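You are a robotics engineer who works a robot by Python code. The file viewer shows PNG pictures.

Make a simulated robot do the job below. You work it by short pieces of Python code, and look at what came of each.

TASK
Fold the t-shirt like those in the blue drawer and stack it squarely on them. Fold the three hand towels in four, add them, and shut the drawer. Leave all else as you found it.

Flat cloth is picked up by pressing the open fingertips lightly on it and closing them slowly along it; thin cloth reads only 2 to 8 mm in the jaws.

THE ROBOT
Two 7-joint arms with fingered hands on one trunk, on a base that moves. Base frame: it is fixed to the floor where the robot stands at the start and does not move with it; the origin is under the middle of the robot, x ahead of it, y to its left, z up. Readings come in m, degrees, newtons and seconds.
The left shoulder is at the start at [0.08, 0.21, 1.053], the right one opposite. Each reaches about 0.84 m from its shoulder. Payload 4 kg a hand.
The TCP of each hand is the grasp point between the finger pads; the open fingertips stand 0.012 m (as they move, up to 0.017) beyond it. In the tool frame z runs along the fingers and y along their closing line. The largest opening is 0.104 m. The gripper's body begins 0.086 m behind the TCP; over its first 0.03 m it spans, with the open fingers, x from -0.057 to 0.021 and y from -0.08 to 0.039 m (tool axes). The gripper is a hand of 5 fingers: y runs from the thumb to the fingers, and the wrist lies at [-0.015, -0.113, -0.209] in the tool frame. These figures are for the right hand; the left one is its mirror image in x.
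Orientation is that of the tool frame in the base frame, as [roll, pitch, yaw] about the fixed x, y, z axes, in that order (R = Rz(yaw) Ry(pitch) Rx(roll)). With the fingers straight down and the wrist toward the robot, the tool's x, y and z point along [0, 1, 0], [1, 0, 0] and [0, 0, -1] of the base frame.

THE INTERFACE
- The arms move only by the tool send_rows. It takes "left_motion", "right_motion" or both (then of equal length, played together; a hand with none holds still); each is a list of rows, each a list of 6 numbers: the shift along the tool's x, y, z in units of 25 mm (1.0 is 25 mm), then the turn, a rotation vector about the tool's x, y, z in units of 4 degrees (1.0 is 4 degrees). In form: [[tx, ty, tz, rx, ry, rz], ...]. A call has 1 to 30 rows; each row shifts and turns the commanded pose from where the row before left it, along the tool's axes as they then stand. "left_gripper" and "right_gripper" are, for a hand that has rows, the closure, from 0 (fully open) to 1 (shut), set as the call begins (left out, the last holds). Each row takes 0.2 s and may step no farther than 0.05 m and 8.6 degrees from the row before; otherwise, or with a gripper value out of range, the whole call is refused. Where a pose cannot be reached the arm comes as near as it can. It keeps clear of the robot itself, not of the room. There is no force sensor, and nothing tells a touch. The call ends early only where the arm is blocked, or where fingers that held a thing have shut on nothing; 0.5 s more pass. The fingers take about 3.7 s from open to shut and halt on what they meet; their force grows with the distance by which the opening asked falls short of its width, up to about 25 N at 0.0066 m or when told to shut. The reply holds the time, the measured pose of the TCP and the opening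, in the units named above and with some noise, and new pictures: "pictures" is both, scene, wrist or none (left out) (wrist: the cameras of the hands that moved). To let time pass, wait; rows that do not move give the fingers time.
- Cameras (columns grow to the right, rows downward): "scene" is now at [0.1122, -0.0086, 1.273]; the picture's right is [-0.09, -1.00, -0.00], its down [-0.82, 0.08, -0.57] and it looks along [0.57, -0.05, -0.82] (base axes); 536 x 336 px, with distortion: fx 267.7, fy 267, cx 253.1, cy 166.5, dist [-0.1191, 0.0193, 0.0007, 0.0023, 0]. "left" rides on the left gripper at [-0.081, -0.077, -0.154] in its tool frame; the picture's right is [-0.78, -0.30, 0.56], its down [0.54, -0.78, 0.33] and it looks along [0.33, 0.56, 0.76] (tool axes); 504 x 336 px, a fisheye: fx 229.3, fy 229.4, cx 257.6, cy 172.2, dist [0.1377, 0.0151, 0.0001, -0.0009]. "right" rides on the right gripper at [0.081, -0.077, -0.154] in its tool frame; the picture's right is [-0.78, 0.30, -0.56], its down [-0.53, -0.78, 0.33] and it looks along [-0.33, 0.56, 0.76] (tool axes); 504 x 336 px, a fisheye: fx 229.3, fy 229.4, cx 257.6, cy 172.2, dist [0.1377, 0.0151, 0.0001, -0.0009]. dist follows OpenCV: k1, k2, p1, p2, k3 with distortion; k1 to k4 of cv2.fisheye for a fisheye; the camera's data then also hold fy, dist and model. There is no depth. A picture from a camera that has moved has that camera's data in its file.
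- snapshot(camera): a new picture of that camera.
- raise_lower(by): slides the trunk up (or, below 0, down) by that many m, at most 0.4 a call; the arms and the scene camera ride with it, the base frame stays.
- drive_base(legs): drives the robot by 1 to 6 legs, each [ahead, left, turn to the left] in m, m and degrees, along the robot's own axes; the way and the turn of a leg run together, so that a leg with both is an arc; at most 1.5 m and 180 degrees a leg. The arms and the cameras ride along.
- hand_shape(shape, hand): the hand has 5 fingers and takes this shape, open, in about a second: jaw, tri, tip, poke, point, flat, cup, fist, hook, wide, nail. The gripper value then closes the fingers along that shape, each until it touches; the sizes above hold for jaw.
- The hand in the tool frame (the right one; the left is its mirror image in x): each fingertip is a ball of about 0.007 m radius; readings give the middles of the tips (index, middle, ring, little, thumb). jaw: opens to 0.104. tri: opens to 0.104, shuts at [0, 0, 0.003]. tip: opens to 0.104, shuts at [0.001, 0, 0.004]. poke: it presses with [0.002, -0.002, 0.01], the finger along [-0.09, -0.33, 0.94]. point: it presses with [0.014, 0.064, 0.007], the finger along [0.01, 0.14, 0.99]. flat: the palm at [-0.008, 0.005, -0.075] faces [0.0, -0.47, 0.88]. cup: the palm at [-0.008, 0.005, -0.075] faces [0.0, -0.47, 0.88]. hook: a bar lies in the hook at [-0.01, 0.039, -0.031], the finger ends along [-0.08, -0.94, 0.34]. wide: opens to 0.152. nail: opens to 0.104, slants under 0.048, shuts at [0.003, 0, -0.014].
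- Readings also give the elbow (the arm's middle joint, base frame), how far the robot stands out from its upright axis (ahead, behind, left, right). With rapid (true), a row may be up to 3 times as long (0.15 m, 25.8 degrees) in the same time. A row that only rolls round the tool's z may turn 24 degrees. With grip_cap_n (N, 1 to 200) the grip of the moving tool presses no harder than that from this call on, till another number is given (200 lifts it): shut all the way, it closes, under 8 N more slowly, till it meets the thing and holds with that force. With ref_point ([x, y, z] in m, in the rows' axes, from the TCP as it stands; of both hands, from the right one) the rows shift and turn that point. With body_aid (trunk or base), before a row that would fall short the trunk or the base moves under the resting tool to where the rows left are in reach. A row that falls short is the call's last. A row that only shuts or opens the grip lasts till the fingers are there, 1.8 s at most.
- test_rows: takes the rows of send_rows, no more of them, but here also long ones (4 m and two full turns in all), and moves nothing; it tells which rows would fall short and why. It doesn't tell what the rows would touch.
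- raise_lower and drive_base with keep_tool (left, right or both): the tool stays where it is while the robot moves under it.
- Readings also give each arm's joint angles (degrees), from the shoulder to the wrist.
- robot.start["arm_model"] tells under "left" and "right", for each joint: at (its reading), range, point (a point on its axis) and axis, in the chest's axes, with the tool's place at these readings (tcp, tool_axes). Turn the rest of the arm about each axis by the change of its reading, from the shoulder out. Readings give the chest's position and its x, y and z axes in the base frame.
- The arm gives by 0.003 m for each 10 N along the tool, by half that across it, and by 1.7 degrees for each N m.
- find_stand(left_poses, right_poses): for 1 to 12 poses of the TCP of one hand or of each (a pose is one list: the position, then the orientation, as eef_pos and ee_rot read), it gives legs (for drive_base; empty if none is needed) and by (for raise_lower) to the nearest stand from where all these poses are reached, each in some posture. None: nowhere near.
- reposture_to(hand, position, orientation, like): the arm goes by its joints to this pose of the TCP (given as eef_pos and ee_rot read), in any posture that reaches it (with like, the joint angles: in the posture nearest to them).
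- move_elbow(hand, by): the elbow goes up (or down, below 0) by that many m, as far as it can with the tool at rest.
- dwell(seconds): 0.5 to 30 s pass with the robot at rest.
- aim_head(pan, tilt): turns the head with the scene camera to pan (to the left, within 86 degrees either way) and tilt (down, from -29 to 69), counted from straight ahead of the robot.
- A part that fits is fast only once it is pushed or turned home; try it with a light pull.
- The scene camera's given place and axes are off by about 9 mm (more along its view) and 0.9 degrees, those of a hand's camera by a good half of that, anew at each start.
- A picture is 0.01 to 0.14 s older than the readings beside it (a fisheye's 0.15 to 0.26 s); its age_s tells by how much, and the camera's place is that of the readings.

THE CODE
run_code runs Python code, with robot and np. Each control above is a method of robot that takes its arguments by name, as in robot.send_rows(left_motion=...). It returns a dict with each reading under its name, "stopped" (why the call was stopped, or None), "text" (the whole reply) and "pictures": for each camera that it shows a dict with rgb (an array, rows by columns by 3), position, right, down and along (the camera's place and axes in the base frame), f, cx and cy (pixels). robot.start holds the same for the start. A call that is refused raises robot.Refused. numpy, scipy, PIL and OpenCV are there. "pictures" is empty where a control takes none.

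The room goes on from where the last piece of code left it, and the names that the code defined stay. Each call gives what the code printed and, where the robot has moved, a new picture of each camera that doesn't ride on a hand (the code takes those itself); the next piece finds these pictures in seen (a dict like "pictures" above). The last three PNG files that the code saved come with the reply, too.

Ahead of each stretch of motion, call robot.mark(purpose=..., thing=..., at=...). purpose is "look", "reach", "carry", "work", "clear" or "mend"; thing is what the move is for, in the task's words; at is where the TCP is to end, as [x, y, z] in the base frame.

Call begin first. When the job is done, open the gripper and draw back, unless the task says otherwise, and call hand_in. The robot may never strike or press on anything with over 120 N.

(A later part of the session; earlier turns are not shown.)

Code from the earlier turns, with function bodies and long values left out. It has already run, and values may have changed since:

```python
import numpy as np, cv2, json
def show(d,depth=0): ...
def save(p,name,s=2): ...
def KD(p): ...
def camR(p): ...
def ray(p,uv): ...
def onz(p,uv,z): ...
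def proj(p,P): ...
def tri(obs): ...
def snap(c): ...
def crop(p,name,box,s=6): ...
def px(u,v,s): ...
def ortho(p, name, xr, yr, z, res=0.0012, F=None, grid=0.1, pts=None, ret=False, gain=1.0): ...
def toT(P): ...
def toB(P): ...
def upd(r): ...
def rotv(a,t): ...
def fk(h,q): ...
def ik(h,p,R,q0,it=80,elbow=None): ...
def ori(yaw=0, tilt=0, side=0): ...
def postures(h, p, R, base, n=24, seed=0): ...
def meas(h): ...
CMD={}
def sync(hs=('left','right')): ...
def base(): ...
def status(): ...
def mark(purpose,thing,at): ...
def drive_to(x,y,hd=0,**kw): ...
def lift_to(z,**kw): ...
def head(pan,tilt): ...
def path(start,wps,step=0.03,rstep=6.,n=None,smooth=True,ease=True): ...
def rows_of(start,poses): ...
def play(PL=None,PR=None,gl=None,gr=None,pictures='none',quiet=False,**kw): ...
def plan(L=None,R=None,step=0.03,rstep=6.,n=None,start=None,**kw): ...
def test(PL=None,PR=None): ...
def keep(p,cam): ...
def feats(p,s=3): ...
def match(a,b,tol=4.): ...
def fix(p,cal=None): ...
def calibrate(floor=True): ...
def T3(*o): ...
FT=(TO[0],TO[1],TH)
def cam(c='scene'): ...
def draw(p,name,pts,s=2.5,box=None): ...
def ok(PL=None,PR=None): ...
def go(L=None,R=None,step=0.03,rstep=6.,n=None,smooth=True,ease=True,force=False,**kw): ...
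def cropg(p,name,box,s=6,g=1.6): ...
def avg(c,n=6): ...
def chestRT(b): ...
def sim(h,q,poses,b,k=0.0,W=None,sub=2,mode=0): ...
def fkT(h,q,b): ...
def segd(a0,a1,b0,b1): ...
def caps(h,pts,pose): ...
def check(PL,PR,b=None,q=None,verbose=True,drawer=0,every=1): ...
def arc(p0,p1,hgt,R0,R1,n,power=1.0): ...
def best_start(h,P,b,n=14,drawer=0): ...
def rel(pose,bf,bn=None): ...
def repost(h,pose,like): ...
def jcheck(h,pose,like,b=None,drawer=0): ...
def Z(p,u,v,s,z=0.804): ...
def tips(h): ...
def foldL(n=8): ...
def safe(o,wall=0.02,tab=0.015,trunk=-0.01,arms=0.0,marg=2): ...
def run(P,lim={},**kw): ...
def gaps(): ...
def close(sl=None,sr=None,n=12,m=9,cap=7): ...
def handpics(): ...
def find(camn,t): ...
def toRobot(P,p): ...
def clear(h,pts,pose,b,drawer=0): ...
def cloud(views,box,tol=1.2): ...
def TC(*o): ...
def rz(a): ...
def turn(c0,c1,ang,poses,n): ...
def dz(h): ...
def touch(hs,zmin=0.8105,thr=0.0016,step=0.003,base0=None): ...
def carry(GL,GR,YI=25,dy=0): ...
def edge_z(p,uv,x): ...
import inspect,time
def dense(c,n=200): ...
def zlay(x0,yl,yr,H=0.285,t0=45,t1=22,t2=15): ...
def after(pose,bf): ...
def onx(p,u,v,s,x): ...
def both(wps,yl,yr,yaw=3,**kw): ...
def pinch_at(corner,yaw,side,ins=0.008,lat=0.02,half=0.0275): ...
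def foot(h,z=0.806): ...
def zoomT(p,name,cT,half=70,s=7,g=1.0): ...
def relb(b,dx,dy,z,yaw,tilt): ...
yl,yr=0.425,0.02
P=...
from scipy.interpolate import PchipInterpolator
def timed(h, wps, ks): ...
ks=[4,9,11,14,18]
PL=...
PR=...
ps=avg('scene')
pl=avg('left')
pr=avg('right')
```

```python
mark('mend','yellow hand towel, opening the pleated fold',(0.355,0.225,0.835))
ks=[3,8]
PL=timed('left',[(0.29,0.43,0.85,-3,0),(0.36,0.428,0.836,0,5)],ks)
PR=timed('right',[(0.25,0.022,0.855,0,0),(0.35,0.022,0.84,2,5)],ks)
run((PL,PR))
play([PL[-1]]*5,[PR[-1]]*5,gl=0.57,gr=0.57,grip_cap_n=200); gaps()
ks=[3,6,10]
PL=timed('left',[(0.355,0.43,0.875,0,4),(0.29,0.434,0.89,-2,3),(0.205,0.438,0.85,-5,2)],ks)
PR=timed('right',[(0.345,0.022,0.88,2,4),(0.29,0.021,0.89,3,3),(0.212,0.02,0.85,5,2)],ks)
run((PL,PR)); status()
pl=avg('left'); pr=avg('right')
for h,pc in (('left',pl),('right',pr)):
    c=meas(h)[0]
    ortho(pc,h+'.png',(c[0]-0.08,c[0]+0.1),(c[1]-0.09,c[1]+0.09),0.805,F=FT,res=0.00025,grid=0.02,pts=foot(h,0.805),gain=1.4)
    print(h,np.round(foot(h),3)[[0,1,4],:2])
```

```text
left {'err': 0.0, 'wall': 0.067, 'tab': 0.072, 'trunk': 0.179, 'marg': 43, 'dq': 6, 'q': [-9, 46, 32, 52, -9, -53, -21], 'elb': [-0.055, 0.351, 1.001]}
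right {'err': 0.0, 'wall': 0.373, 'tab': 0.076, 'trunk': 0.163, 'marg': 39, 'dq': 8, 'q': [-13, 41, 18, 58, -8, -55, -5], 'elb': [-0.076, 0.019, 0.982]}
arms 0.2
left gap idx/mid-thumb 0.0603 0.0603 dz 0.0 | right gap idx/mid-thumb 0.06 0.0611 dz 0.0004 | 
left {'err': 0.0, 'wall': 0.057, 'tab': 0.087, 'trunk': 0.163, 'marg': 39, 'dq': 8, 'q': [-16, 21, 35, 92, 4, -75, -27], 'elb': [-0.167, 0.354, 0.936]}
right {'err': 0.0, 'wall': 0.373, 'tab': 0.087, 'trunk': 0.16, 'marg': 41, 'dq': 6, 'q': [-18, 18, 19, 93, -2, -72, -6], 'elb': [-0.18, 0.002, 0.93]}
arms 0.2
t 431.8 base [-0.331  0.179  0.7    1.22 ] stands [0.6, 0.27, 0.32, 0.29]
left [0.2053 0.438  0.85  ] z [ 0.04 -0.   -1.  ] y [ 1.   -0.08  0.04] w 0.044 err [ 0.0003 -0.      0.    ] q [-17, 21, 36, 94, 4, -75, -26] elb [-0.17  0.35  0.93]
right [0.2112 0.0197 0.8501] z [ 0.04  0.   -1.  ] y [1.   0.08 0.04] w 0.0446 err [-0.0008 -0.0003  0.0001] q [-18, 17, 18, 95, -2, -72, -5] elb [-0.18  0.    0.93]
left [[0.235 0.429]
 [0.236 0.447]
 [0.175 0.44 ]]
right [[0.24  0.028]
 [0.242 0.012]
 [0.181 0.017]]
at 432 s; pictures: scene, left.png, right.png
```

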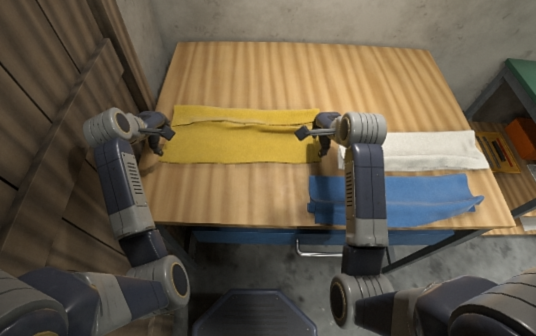

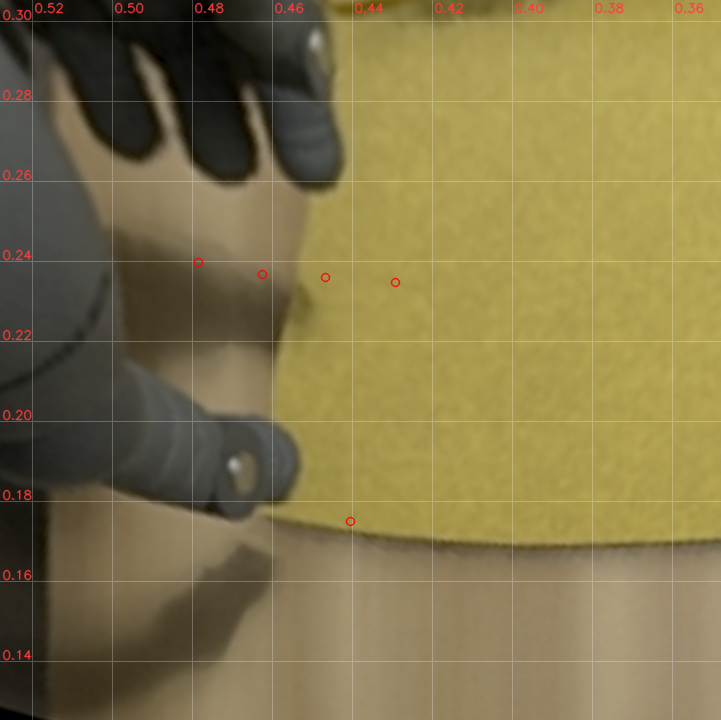

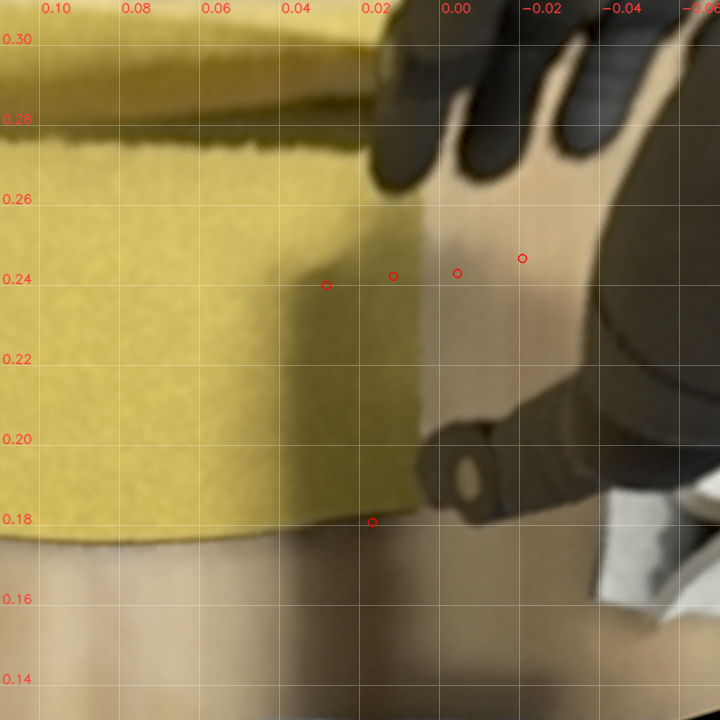

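```python
mark('work','yellow hand towel, pinching its near corners',(0.216,0.232,0.812))
ks=[2,5]
PL=timed('left',[(0.212,0.4365,0.833,-5,2),(0.212,0.4365,0.8115,-5,2)],ks)
PR=timed('right',[(0.221,0.027,0.833,5,2),(0.221,0.027,0.8125,5,2)],ks)
run((PL,PR)); gaps()
close(0.017,0.017); gaps(); handpics()
```

```text
left {'err': 0.0, 'wall': 0.058, 'tab': 0.049, 'trunk': 0.161, 'marg': 42, 'dq': 3, 'q': [-17, 20, 36, 86, 5, -67, -27], 'elb': [-0.175, 0.355, 0.933]}
right {'err': 0.0, 'wall': 0.445, 'tab': 0.05, 'trunk': 0.16, 'marg': 45, 'dq': 4, 'q': [-18, 17, 17, 87, -2, -65, -4], 'elb': [-0.185, -0.001, 0.929]}
arms 0.215
left gap idx/mid-thumb 0.0603 0.0603 dz 0.0026 | right gap idx/mid-thumb 0.06 0.0611 dz 0.0028 | 
left gap idx/mid-thumb 0.0166 0.0181 dz 0.0031 | right gap idx/mid-thumb 0.0172 0.0178 dz 0.0035 |
at 436 s; pictures: scene, h.png
```

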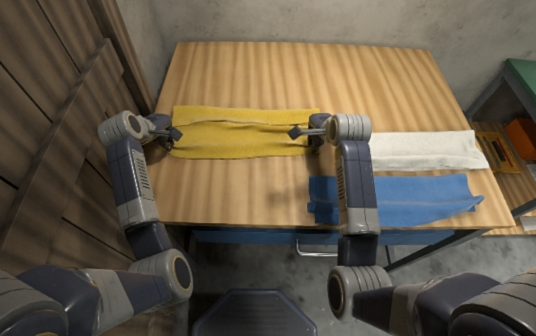

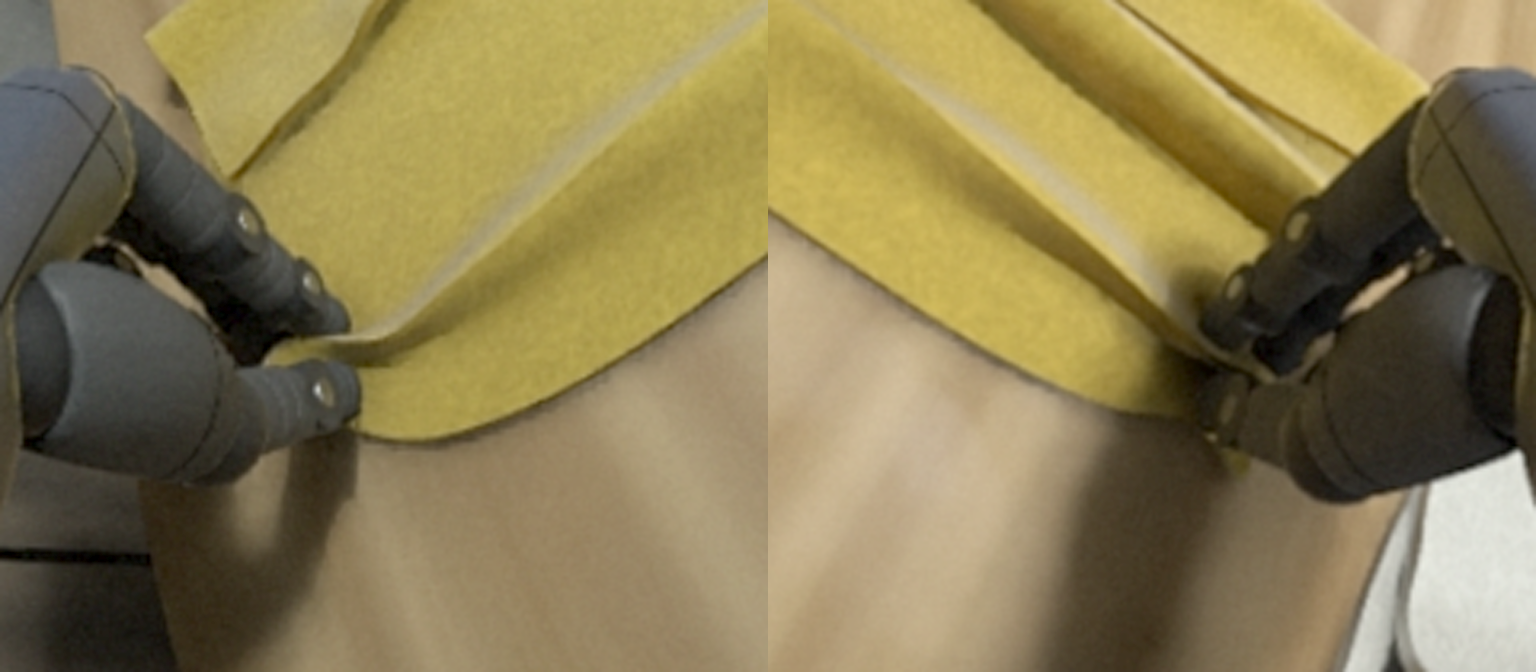

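```python
mark('work','yellow hand towel, spreading it',(0.16,0.23,1.10))
ks=[3,9,16]
PL=timed('left',[(0.226,0.434,0.85,-4,4),(0.205,0.431,0.98,-2,20),(0.16,0.429,1.105,0,42)],ks)
PR=timed('right',[(0.234,0.028,0.85,4,4),(0.208,0.025,0.98,4,20),(0.16,0.023,1.105,4,42)],ks)
run((PL,PR),gl=1,gr=1,grip_cap_n=14); gaps()
time.sleep(2.0)
ps=avg('scene',3); save(ps,'s.png',2); handpics()
```

```text
left {'err': 0.0, 'wall': 0.06, 'tab': 0.06, 'trunk': 0.12, 'marg': 14, 'dq': 4, 'q': [-22, 17, 40, 133, 15, -71, -19], 'elb': [-0.193, 0.353, 0.929]}
right {'err': 0.0, 'wall': 0.443, 'tab': 0.06, 'trunk': 0.098, 'marg': 12, 'dq': 4, 'q': [-20, 12, 16, 135, -3, -68, -2], 'elb': [-0.211, -0.008, 0.923]}
arms 0.207
left gap idx/mid-thumb 0.0164 0.0155 dz 0.0001 | right gap idx/mid-thumb 0.0146 0.0178 dz -0.0006 |
at 442 s; pictures: scene, s.png, h.png
```

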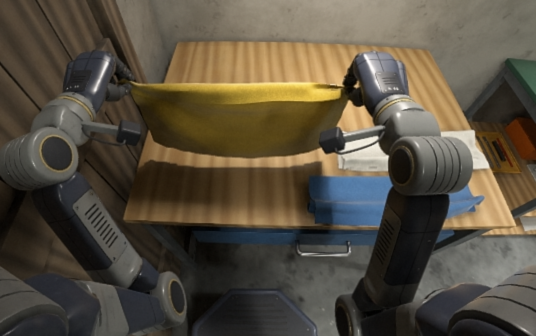

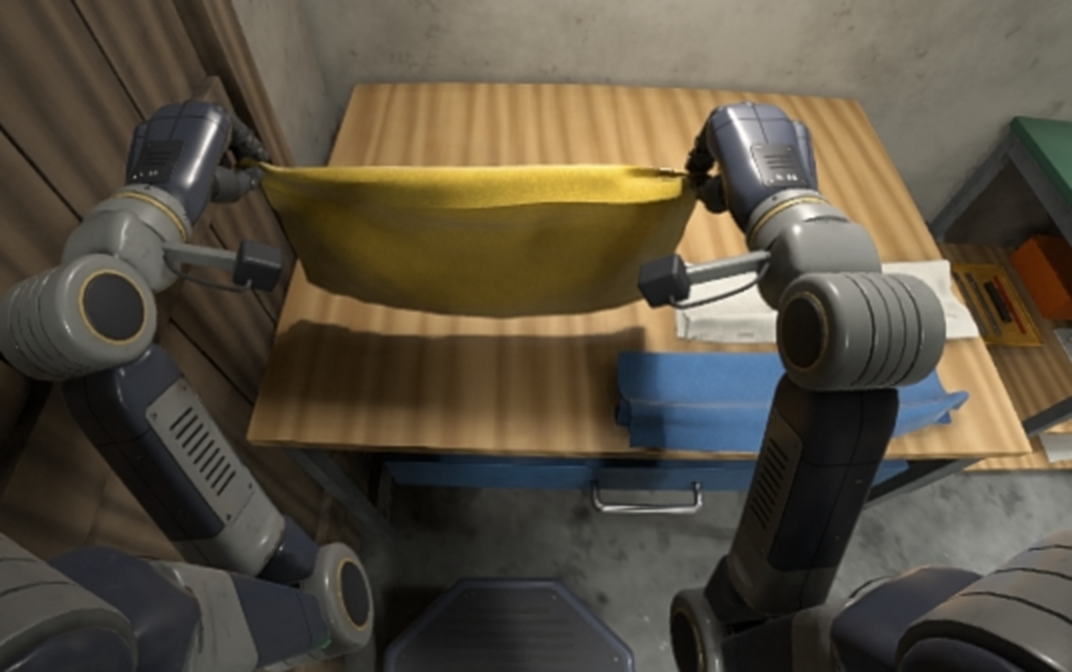

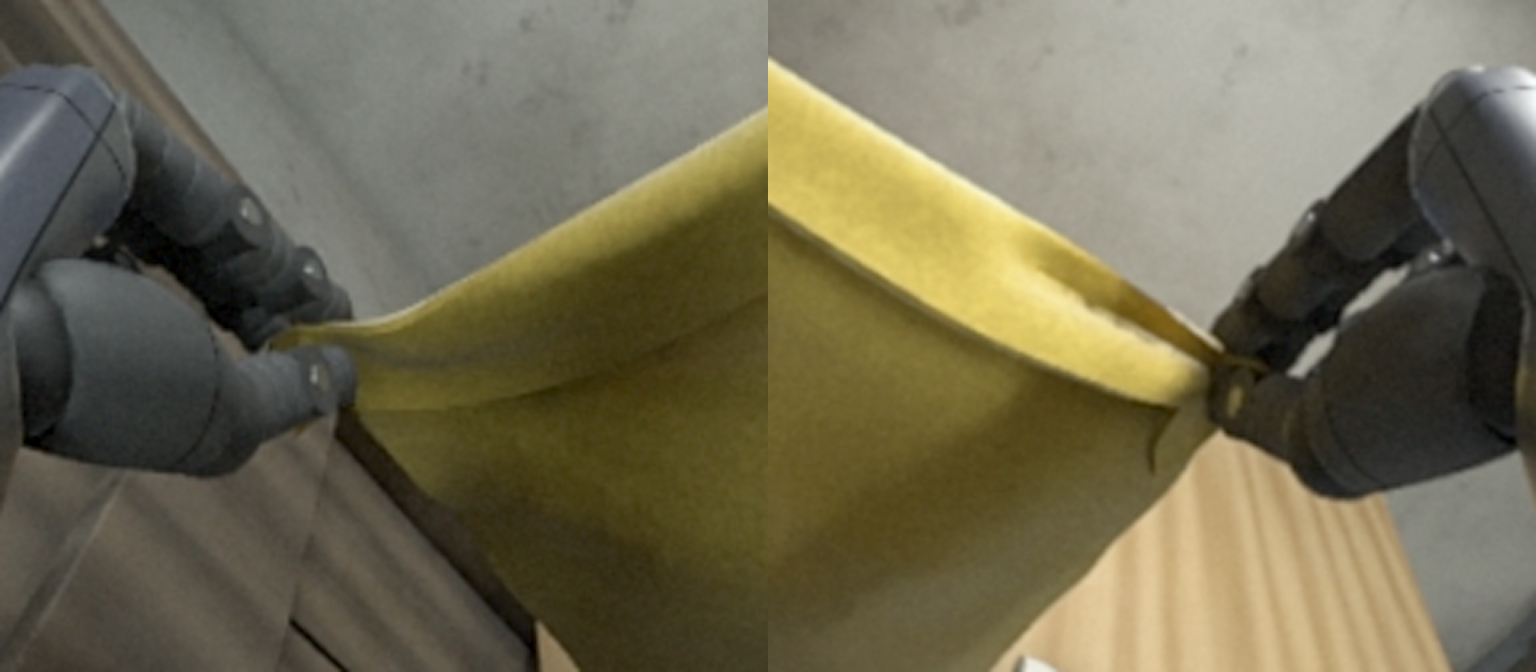

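```python
yl,yr=0.43,0.021
P=plan(L=[((0.142,yl,1.064),ori(0,38)),((0.162,yl,1.043),ori(0,35)),((0.245,yl,1.003),ori(0,27)),((0.335,yl,0.925),ori(0,15))],
       R=[((0.142,yr,1.064),ori(4,38)),((0.162,yr,1.043),ori(4,35)),((0.245,yr,1.003),ori(3,27)),((0.335,yr,0.925),ori(3,15))],step=0.02)
mark('work','yellow hand towel, first fold',(0.335,0.225,0.925))
run(P); gaps()
ps=avg('scene'); handpics()
ortho(ps,'o.png',(0.05,0.45),(-0.1,0.53),0.805,F=FT,res=0.0006,grid=0.05,gain=1.2)
```

```text
left {'err': 0.0, 'wall': 0.075, 'tab': 0.136, 'trunk': 0.113, 'marg': 12, 'dq': 6, 'q': [-14, 40, 32, 76, -3, -61, -22], 'elb': [-0.084, 0.341, 0.979]}
right {'err': 0.0, 'wall': 0.397, 'tab': 0.133, 'trunk': 0.09, 'marg': 10, 'dq': 5, 'q': [-14, 36, 18, 78, -5, -60, -7], 'elb': [-0.097, 0.019, 0.966]}
arms 0.205
left gap idx/mid-thumb 0.0166 0.015 dz -0.0002 | right gap idx/mid-thumb 0.0146 0.0168 dz -0.0008 |
at 446 s; pictures: scene, h.png, o.png
```

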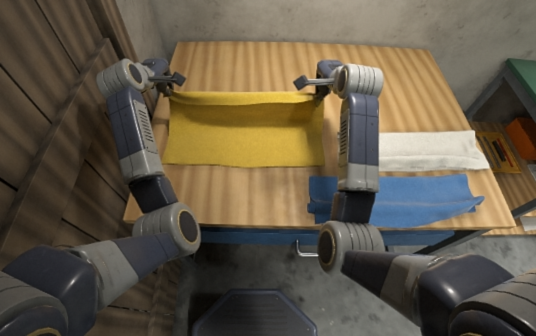

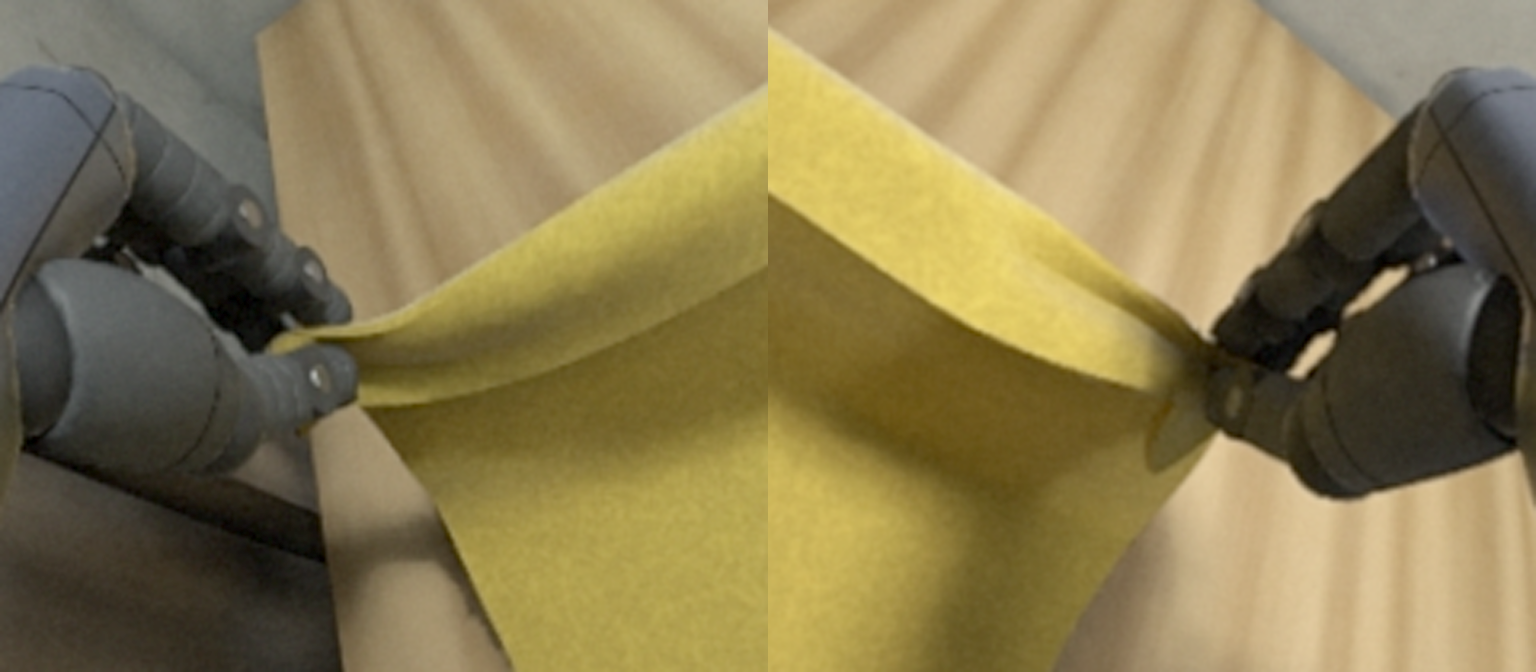

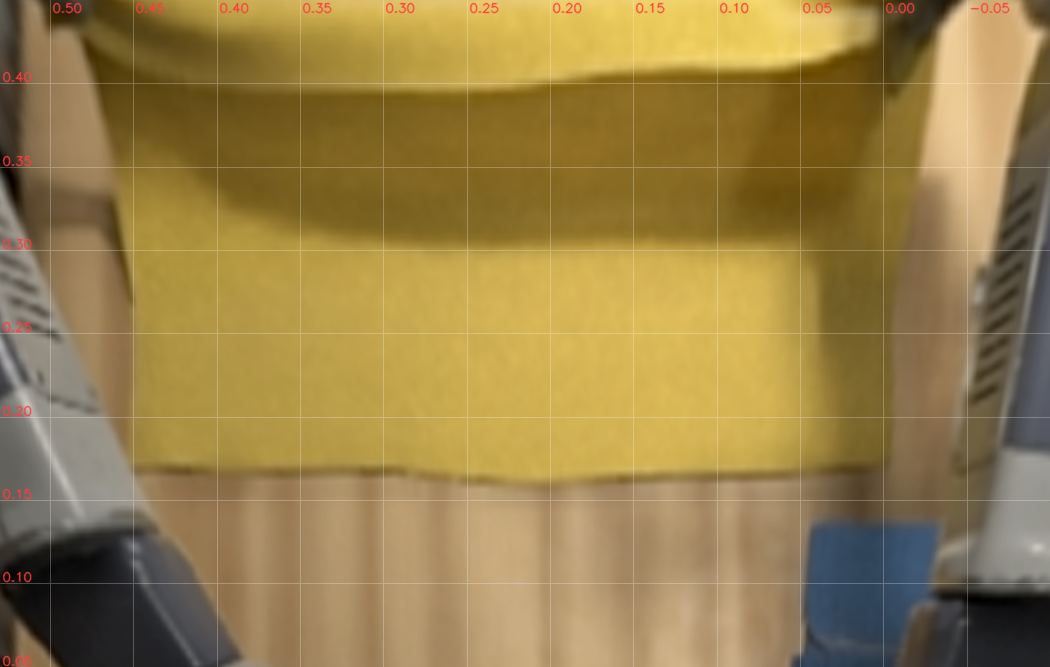

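```python
ks=[4,8,11,13,15]
W_=[(0.285,0.921,8),(0.23,0.89,0),(0.198,0.852,-6),(0.201,0.836,-6),(0.21,0.824,-6)]
PL=timed('left',[(x,0.43,z,0,t) for x,z,t in W_],ks)
PR=timed('right',[(x,0.021,z,3,t) for x,z,t in W_],ks)
mark('work','yellow hand towel, first fold',(0.21,0.225,0.824))
run((PL,PR)); gaps()
ps=avg('scene'); pl=avg('left'); pr=avg('right')
save(pl,'l.png',2); save(pr,'r.png',2)
ortho(ps,'o.png',(0.05,0.45),(-0.1,0.53),0.808,F=FT,res=0.0006,grid=0.05,gain=1.2)
```

```text
left {'err': 0.0, 'wall': 0.075, 'tab': 0.064, 'trunk': 0.164, 'marg': 32, 'dq': 3, 'q': [-18, 26, 36, 84, -5, -76, -20], 'elb': [-0.146, 0.344, 0.945]}
right {'err': 0.0, 'wall': 0.408, 'tab': 0.064, 'trunk': 0.162, 'marg': 32, 'dq': 3, 'q': [-19, 23, 20, 86, -6, -76, -4], 'elb': [-0.161, 0.01, 0.937]}
arms 0.2
left gap idx/mid-thumb 0.0166 0.0137 dz 0.0001 | right gap idx/mid-thumb 0.0161 0.0178 dz 0.0009 |
at 450 s; pictures: scene, l.png, r.png, o.png
```

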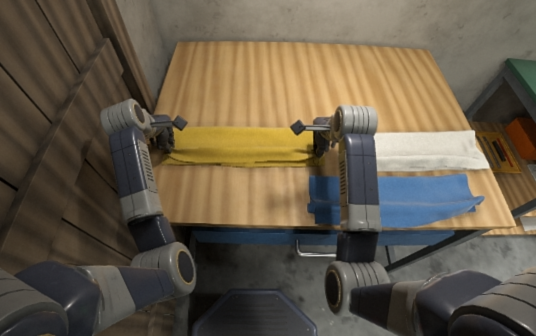

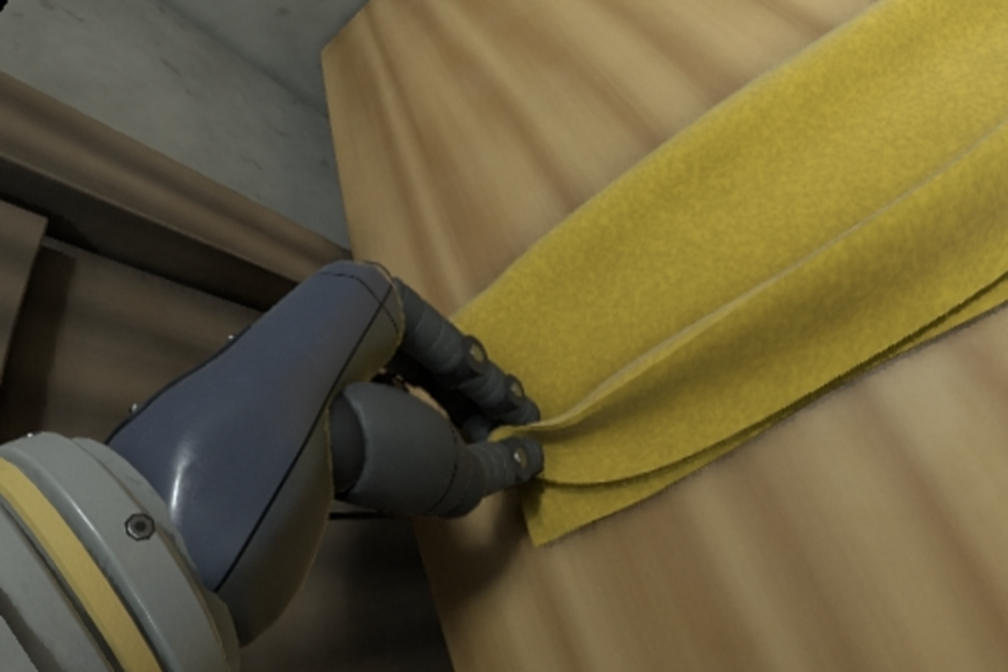

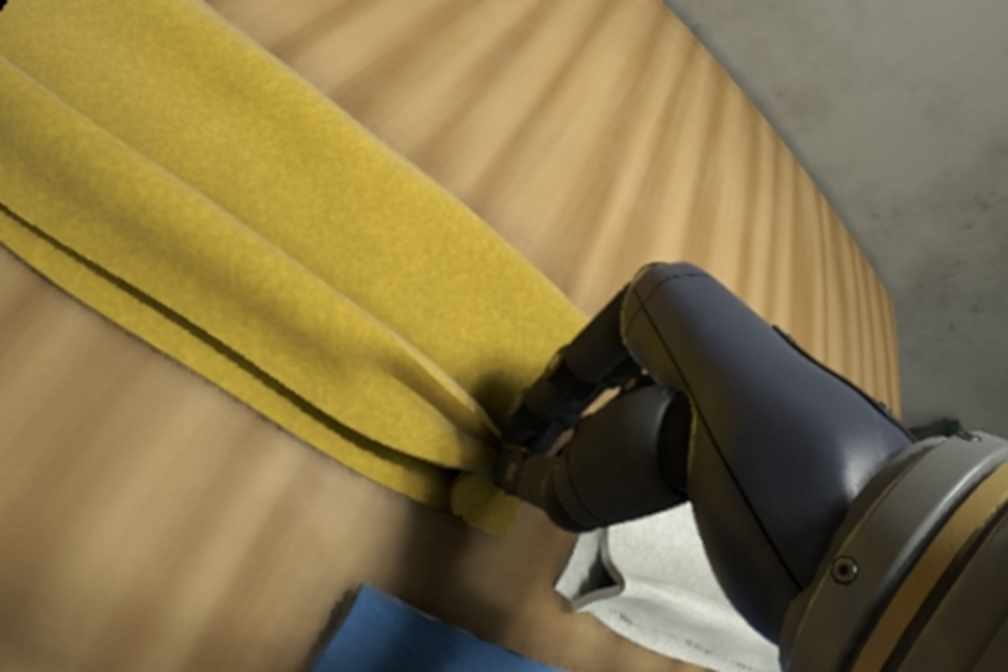

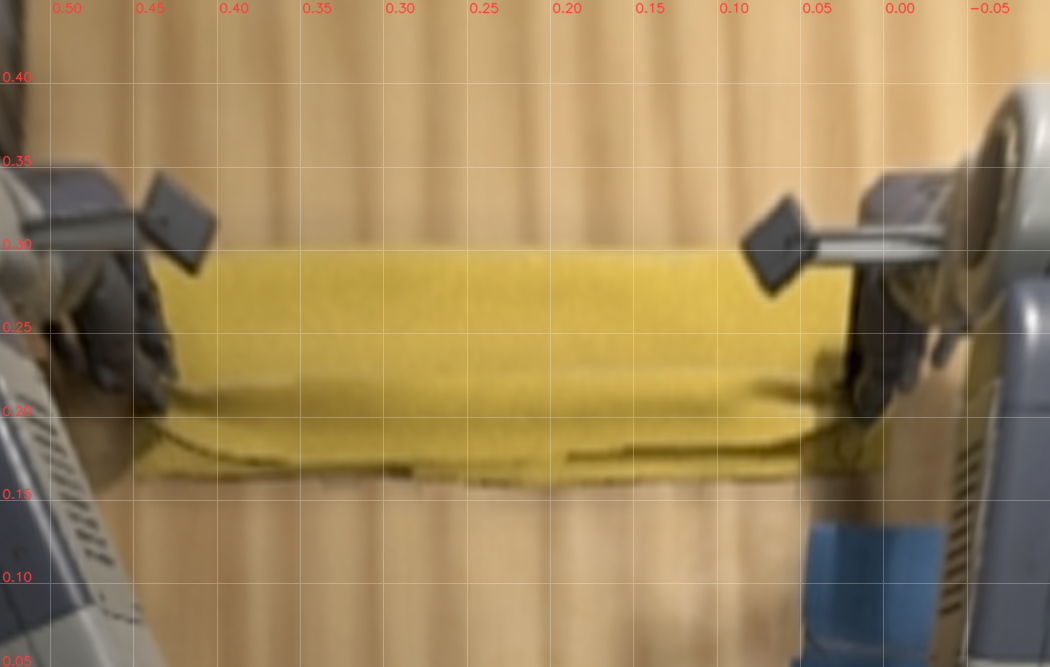

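```python
mark('clear','yellow hand towel',(0.19,0.225,0.92))
ks=[6,8,12]
PL=timed('left',[(0.205,0.43,0.825,0,-3),(0.203,0.428,0.85,0,0),(0.17,0.40,0.93,-4,8)],ks)
PR=timed('right',[(0.205,0.021,0.825,3,-3),(0.203,0.021,0.85,3,0),(0.17,0.0,0.93,4,8)],ks)
run((PL,PR),gl=0.6,gr=0.6,grip_cap_n=200); status()
ps=avg('scene'); pl=avg('left'); pr=avg('right')
save(pl,'l.png',2); save(pr,'r.png',2)
ortho(ps,'o.png',(-0.1,0.4),(-0.55,0.53),0.808,F=FT,res=0.0008,grid=0.05,gain=1.2)
```

```text
left {'err': 0.0, 'wall': 0.075, 'tab': 0.064, 'trunk': 0.152, 'marg': 32, 'dq': 6, 'q': [-24, 18, 35, 111, 3, -83, -18], 'elb': [-0.189, 0.349, 0.93]}
right {'err': 0.0, 'wall': 0.447, 'tab': 0.064, 'trunk': 0.151, 'marg': 33, 'dq': 6, 'q': [-18, 15, 20, 113, 0, -82, -7], 'elb': [-0.197, -0.004, 0.926]}
arms 0.2
t 452.8 base [-0.331  0.179  0.7    1.22 ] stands [0.56, 0.27, 0.3, 0.29]
left [0.1702 0.4001 0.9294] z [ 0.14 -0.01 -0.99] y [ 0.99 -0.07  0.14] w 0.041 err [ 0.0002  0.0001 -0.0006] q [-26, 17, 37, 113, 2, -83, -18] elb [-0.19  0.35  0.93]
right [ 0.1696 -0.001   0.9289] z [ 0.14  0.01 -0.99] y [0.99 0.07 0.14] w 0.0429 err [-0.0004 -0.001  -0.0011] q [-18, 14, 20, 114, 0, -82, -7] elb [-0.2  -0.01  0.92]
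at 453 s; pictures: scene, l.png, r.png, o.png
```

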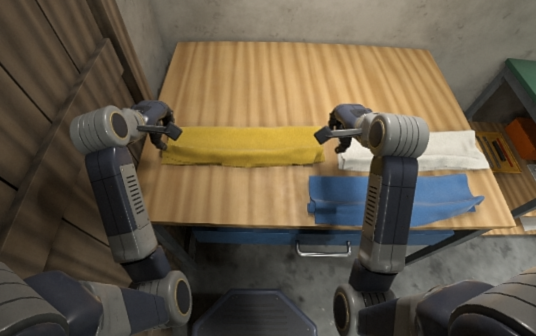

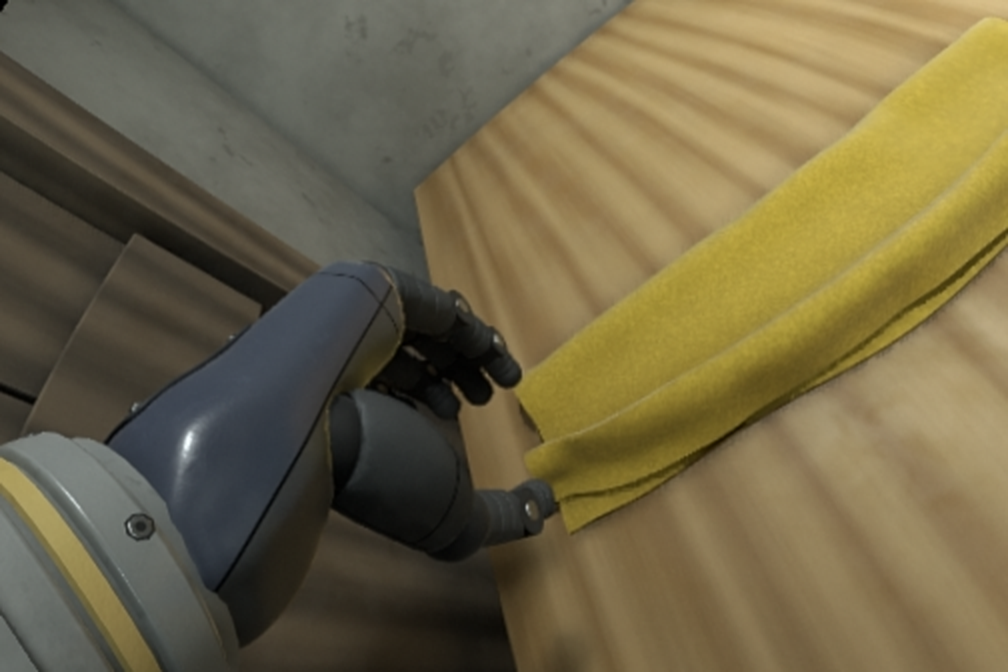

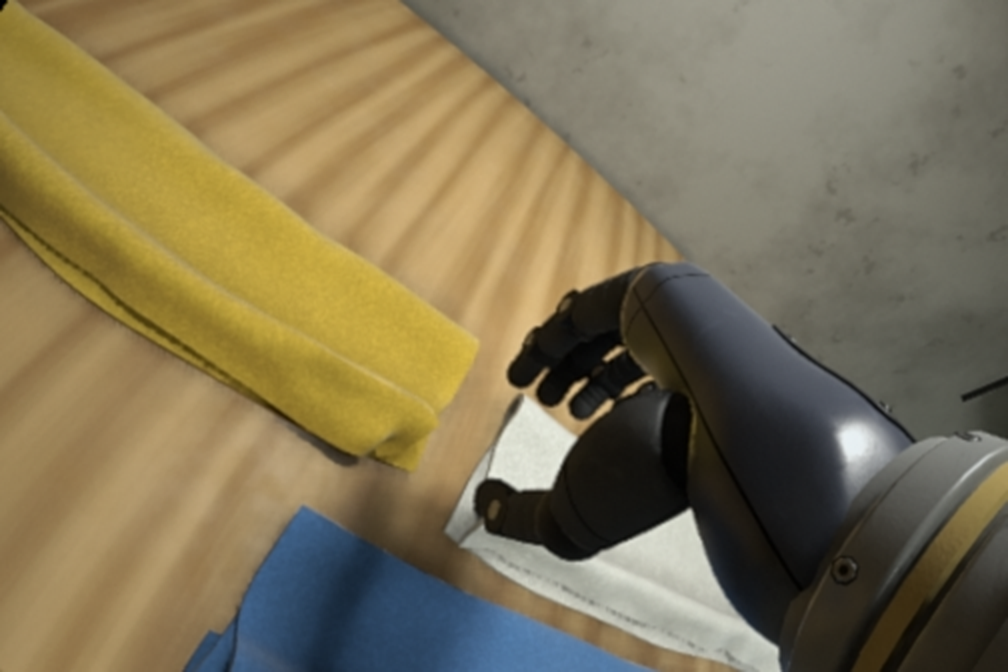

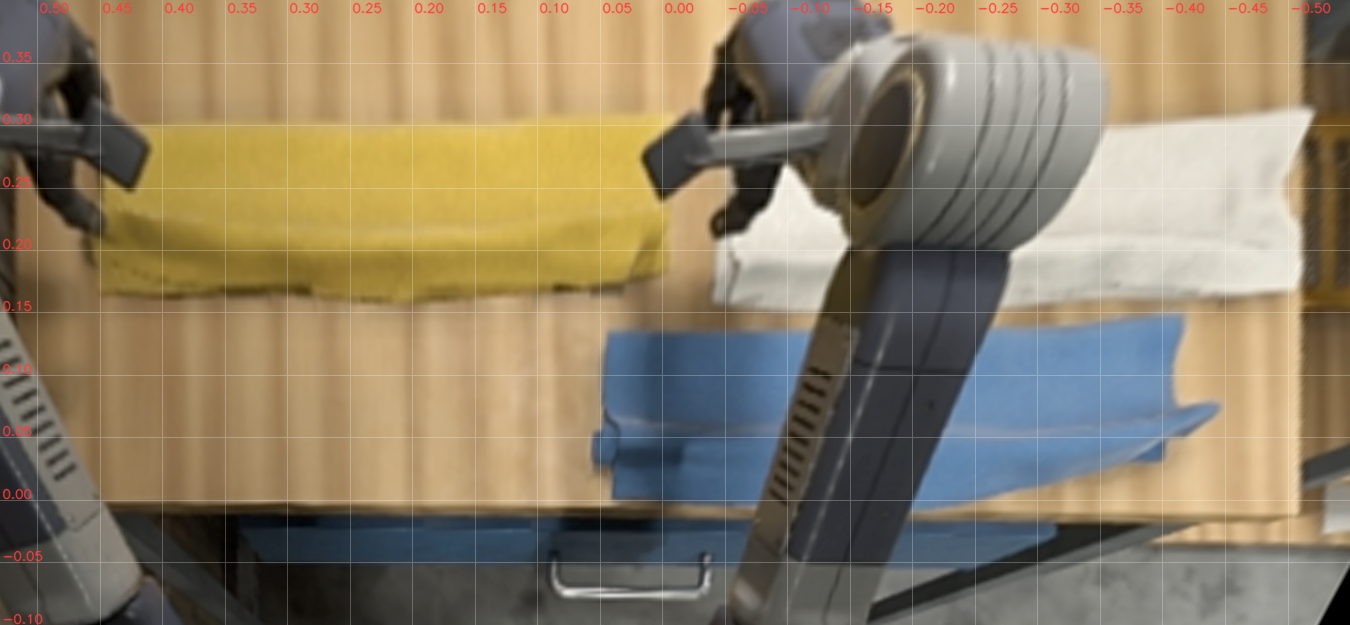

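```python
print(Z(pl,572,535,2,0.805),Z(pl,517,398,2,0.808),Z(pr,417,470,2,0.805),Z(pr,479,343,2,0.81))
def mid(h,c,yaw):
    return [((c[0]-0.02,c[1]+(0.05 if h=='left' else -0.05),0.91),ori(yaw*0.7,4)),((*c,0.85),ori(yaw,2)),((*c,0.8145),ori(yaw,2)),((*c,0.9),ori(yaw,2)),((c[0]-0.03,c[1],1.07),ori(yaw*0.7,20))]
for bf in [tuple(base()),(-0.33,0.10,0,1.22),(-0.30,0.05,0,1.22),(-0.30,0.12,0,1.2)]:
    st={h:after(CMD[h],bf) for h in('left','right')}
    P=plan(L=mid('left',(0.238,0.2245),-90),start=st)
    print(bf); o=check(P[0],[st['right']]*len(P[0]),b=bf)
```

```text
[0.165  0.4493 0.805 ] [0.2827 0.4531 0.808 ] [ 0.1888 -0.006   0.805 ] [ 0.307  -0.0067  0.81  ]
(np.float64(-0.331283138338345), np.float64(0.17923258473220163), np.float64(0.6999999999999993), np.float64(1.2202))
left {'err': 0.0, 'wall': 0.095, 'tab': 0.055, 'trunk': 0.153, 'marg': 8, 'dq': 8, 'q': [-20, 50, 28, 90, 31, -107, -50], 'elb': [-0.054, 0.309, 1.013]}
right {'err': 0.0, 'wall': 0.472, 'tab': 0.164, 'trunk': 0.151, 'marg': 33, 'dq': 1, 'q': [-17, 15, 19, 113, 0, -82, -7], 'elb': [-0.198, -0.005, 0.926]}
arms 0.161
(-0.33, 0.1, 0, 1.22)
left {'err': 0.0, 'wall': 0.123, 'tab': 0.055, 'trunk': 0.154, 'marg': 1, 'dq': 7, 'q': [-8, 50, 28, 89, 38, -114, -54], 'elb': [-0.036, 0.273, 1.015]}
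right {'err': 0.0, 'wall': 0.556, 'tab': 0.164, 'trunk': 0.151, 'marg': 33, 'dq': 1, 'q': [-17, 15, 19, 113, 0, -82, -7], 'elb': [-0.199, -0.086, 0.926]}
arms 0.209
(-0.3, 0.05, 0, 1.22)
left {'err': 0.0, 'wall': 0.125, 'tab': 0.055, 'trunk': 0.153, 'marg': 1, 'dq': 8, 'q': [12, 45, 11, 93, 55, -114, -48], 'elb': [-0.026, 0.298, 0.995]}
right {'err': 0.0, 'wall': 0.527, 'tab': 0.151, 'trunk': 0.151, 'marg': 33, 'dq': 1, 'q': [-17, 15, 19, 113, 0, -82, -7], 'elb': [-0.169, -0.136, 0.926]}
arms 0.21
(-0.3, 0.12, 0, 1.2)
left {'err': 0.0, 'wall': 0.119, 'tab': 0.055, 'trunk': 0.153, 'marg': 1, 'dq': 8, 'q': [-5, 47, 18, 97, 45, -114, -44], 'elb': [-0.015, 0.308, 0.984]}
right {'err': 0.0, 'wall': 0.527, 'tab': 0.14, 'trunk': 0.151, 'marg': 33, 'dq': 1, 'q': [-17, 15, 19, 113, 0, -82, -7], 'elb': [-0.169, -0.066, 0.906]}
arms 0.196
at 453 s; pictures: none, as the robot has not moved
```

```python
c=(0.238,0.2225)
mark('reach','yellow hand towel, middle of the strip',(*c,0.815))
PL=timed('left',[(0.215,0.29,0.915,-55,7),(*c,0.858,-90,2),(*c,0.828,-90,2),(*c,0.815,-90,2)],[8,15,18,21])
run((PL,None),gl=0.5); gaps(); status()
ps=avg('scene',3); pl=avg('left',3); pr=avg('right',3)
save(pl,'l.png',2); save(pr,'r.png',2)
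p,R=meas('left'); print(np.round([p+R@t for t in tips('left')],4))
```

```text
left {'err': 0.0, 'wall': 0.093, 'tab': 0.052, 'trunk': 0.155, 'marg': 17, 'dq': 7, 'q': [-12, 49, 17, 40, 26, -88, -91], 'elb': [-0.048, 0.342, 1.01]}
right {'err': 0.0, 'wall': 0.473, 'tab': 0.166, 'trunk': 0.149, 'marg': 33, 'dq': 0, 'q': [-17, 14, 20, 114, 0, -82, -7], 'elb': [-0.203, -0.006, 0.925]}
arms 0.168
left gap idx/mid-thumb 0.0668 0.0666 dz 0.0015 | right gap idx/mid-thumb 0.0579 0.0586 dz -0.0007 | 
t 457.5 base [-0.331  0.179  0.7    1.221] stands [0.63, 0.27, 0.29, 0.29]
left [0.2384 0.2222 0.8165] z [ 0.   -0.03 -1.  ] y [ 0.   -1.    0.03] w 0.0516 err [ 0.0004 -0.0003  0.0015] q [-14, 48, 19, 43, 25, -89, -90] elb [-0.05  0.34  1.01]
right [ 0.1693 -0.001   0.9293] z [ 0.14  0.01 -0.99] y [0.99 0.07 0.14] w 0.0429 err [-0.0007 -0.001  -0.0007] q [-18, 14, 20, 114, 0, -82, -7] elb [-0.2  -0.01  0.92]
[[0.2325 0.1889 0.8136]
 [0.2499 0.1891 0.8143]
 [0.2659 0.1888 0.8176]
 [0.2821 0.1869 0.8303]
 [0.2381 0.2557 0.8125]]
at 458 s; pictures: scene, l.png, r.png
```

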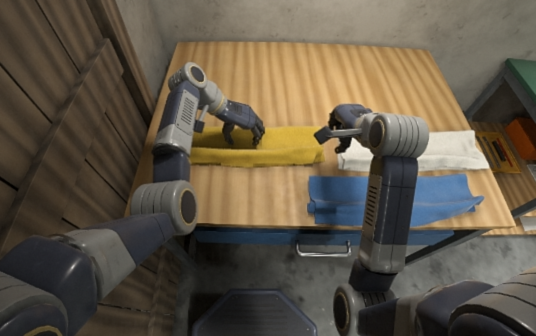

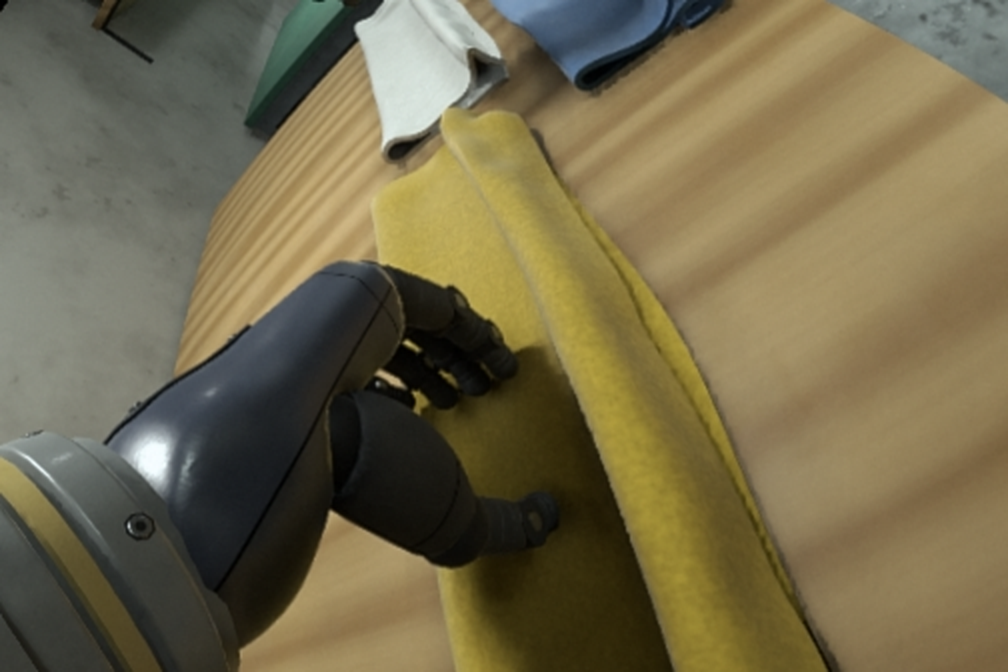

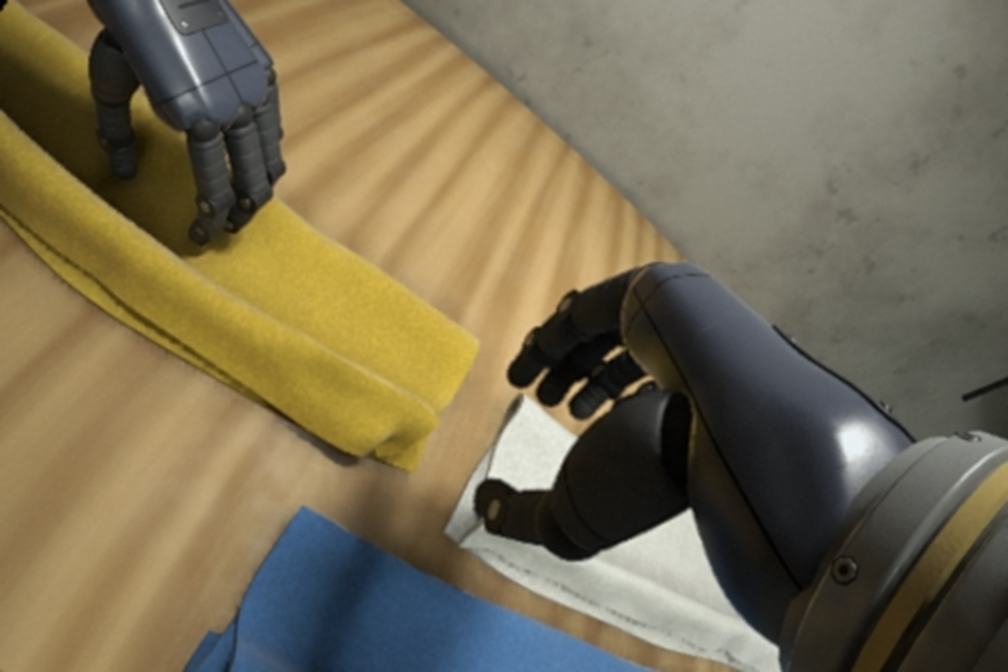

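```python
mark('work','yellow hand towel, second fold',(*c,0.815))
PL=[(np.r_[c,0.8135],ori(-90,2))]; play(PL,None)
play(PL*20,None,gl=1,grip_cap_n=7); gaps()
ps=avg('scene',3); pl=avg('left',3); pr=avg('right',3)
save(pl,'l.png',2); save(pr,'r.png',2)
ortho(ps,'o.png',(0.1,0.4),(-0.1,0.53),0.808,F=FT,res=0.0006,grid=0.05,gain=1.2)
```

```text
left gap idx/mid-thumb 0.0248 0.024 dz 0.0036 | right gap idx/mid-thumb 0.0579 0.0586 dz -0.0005 |
at 465 s; pictures: scene, l.png, r.png, o.png
```

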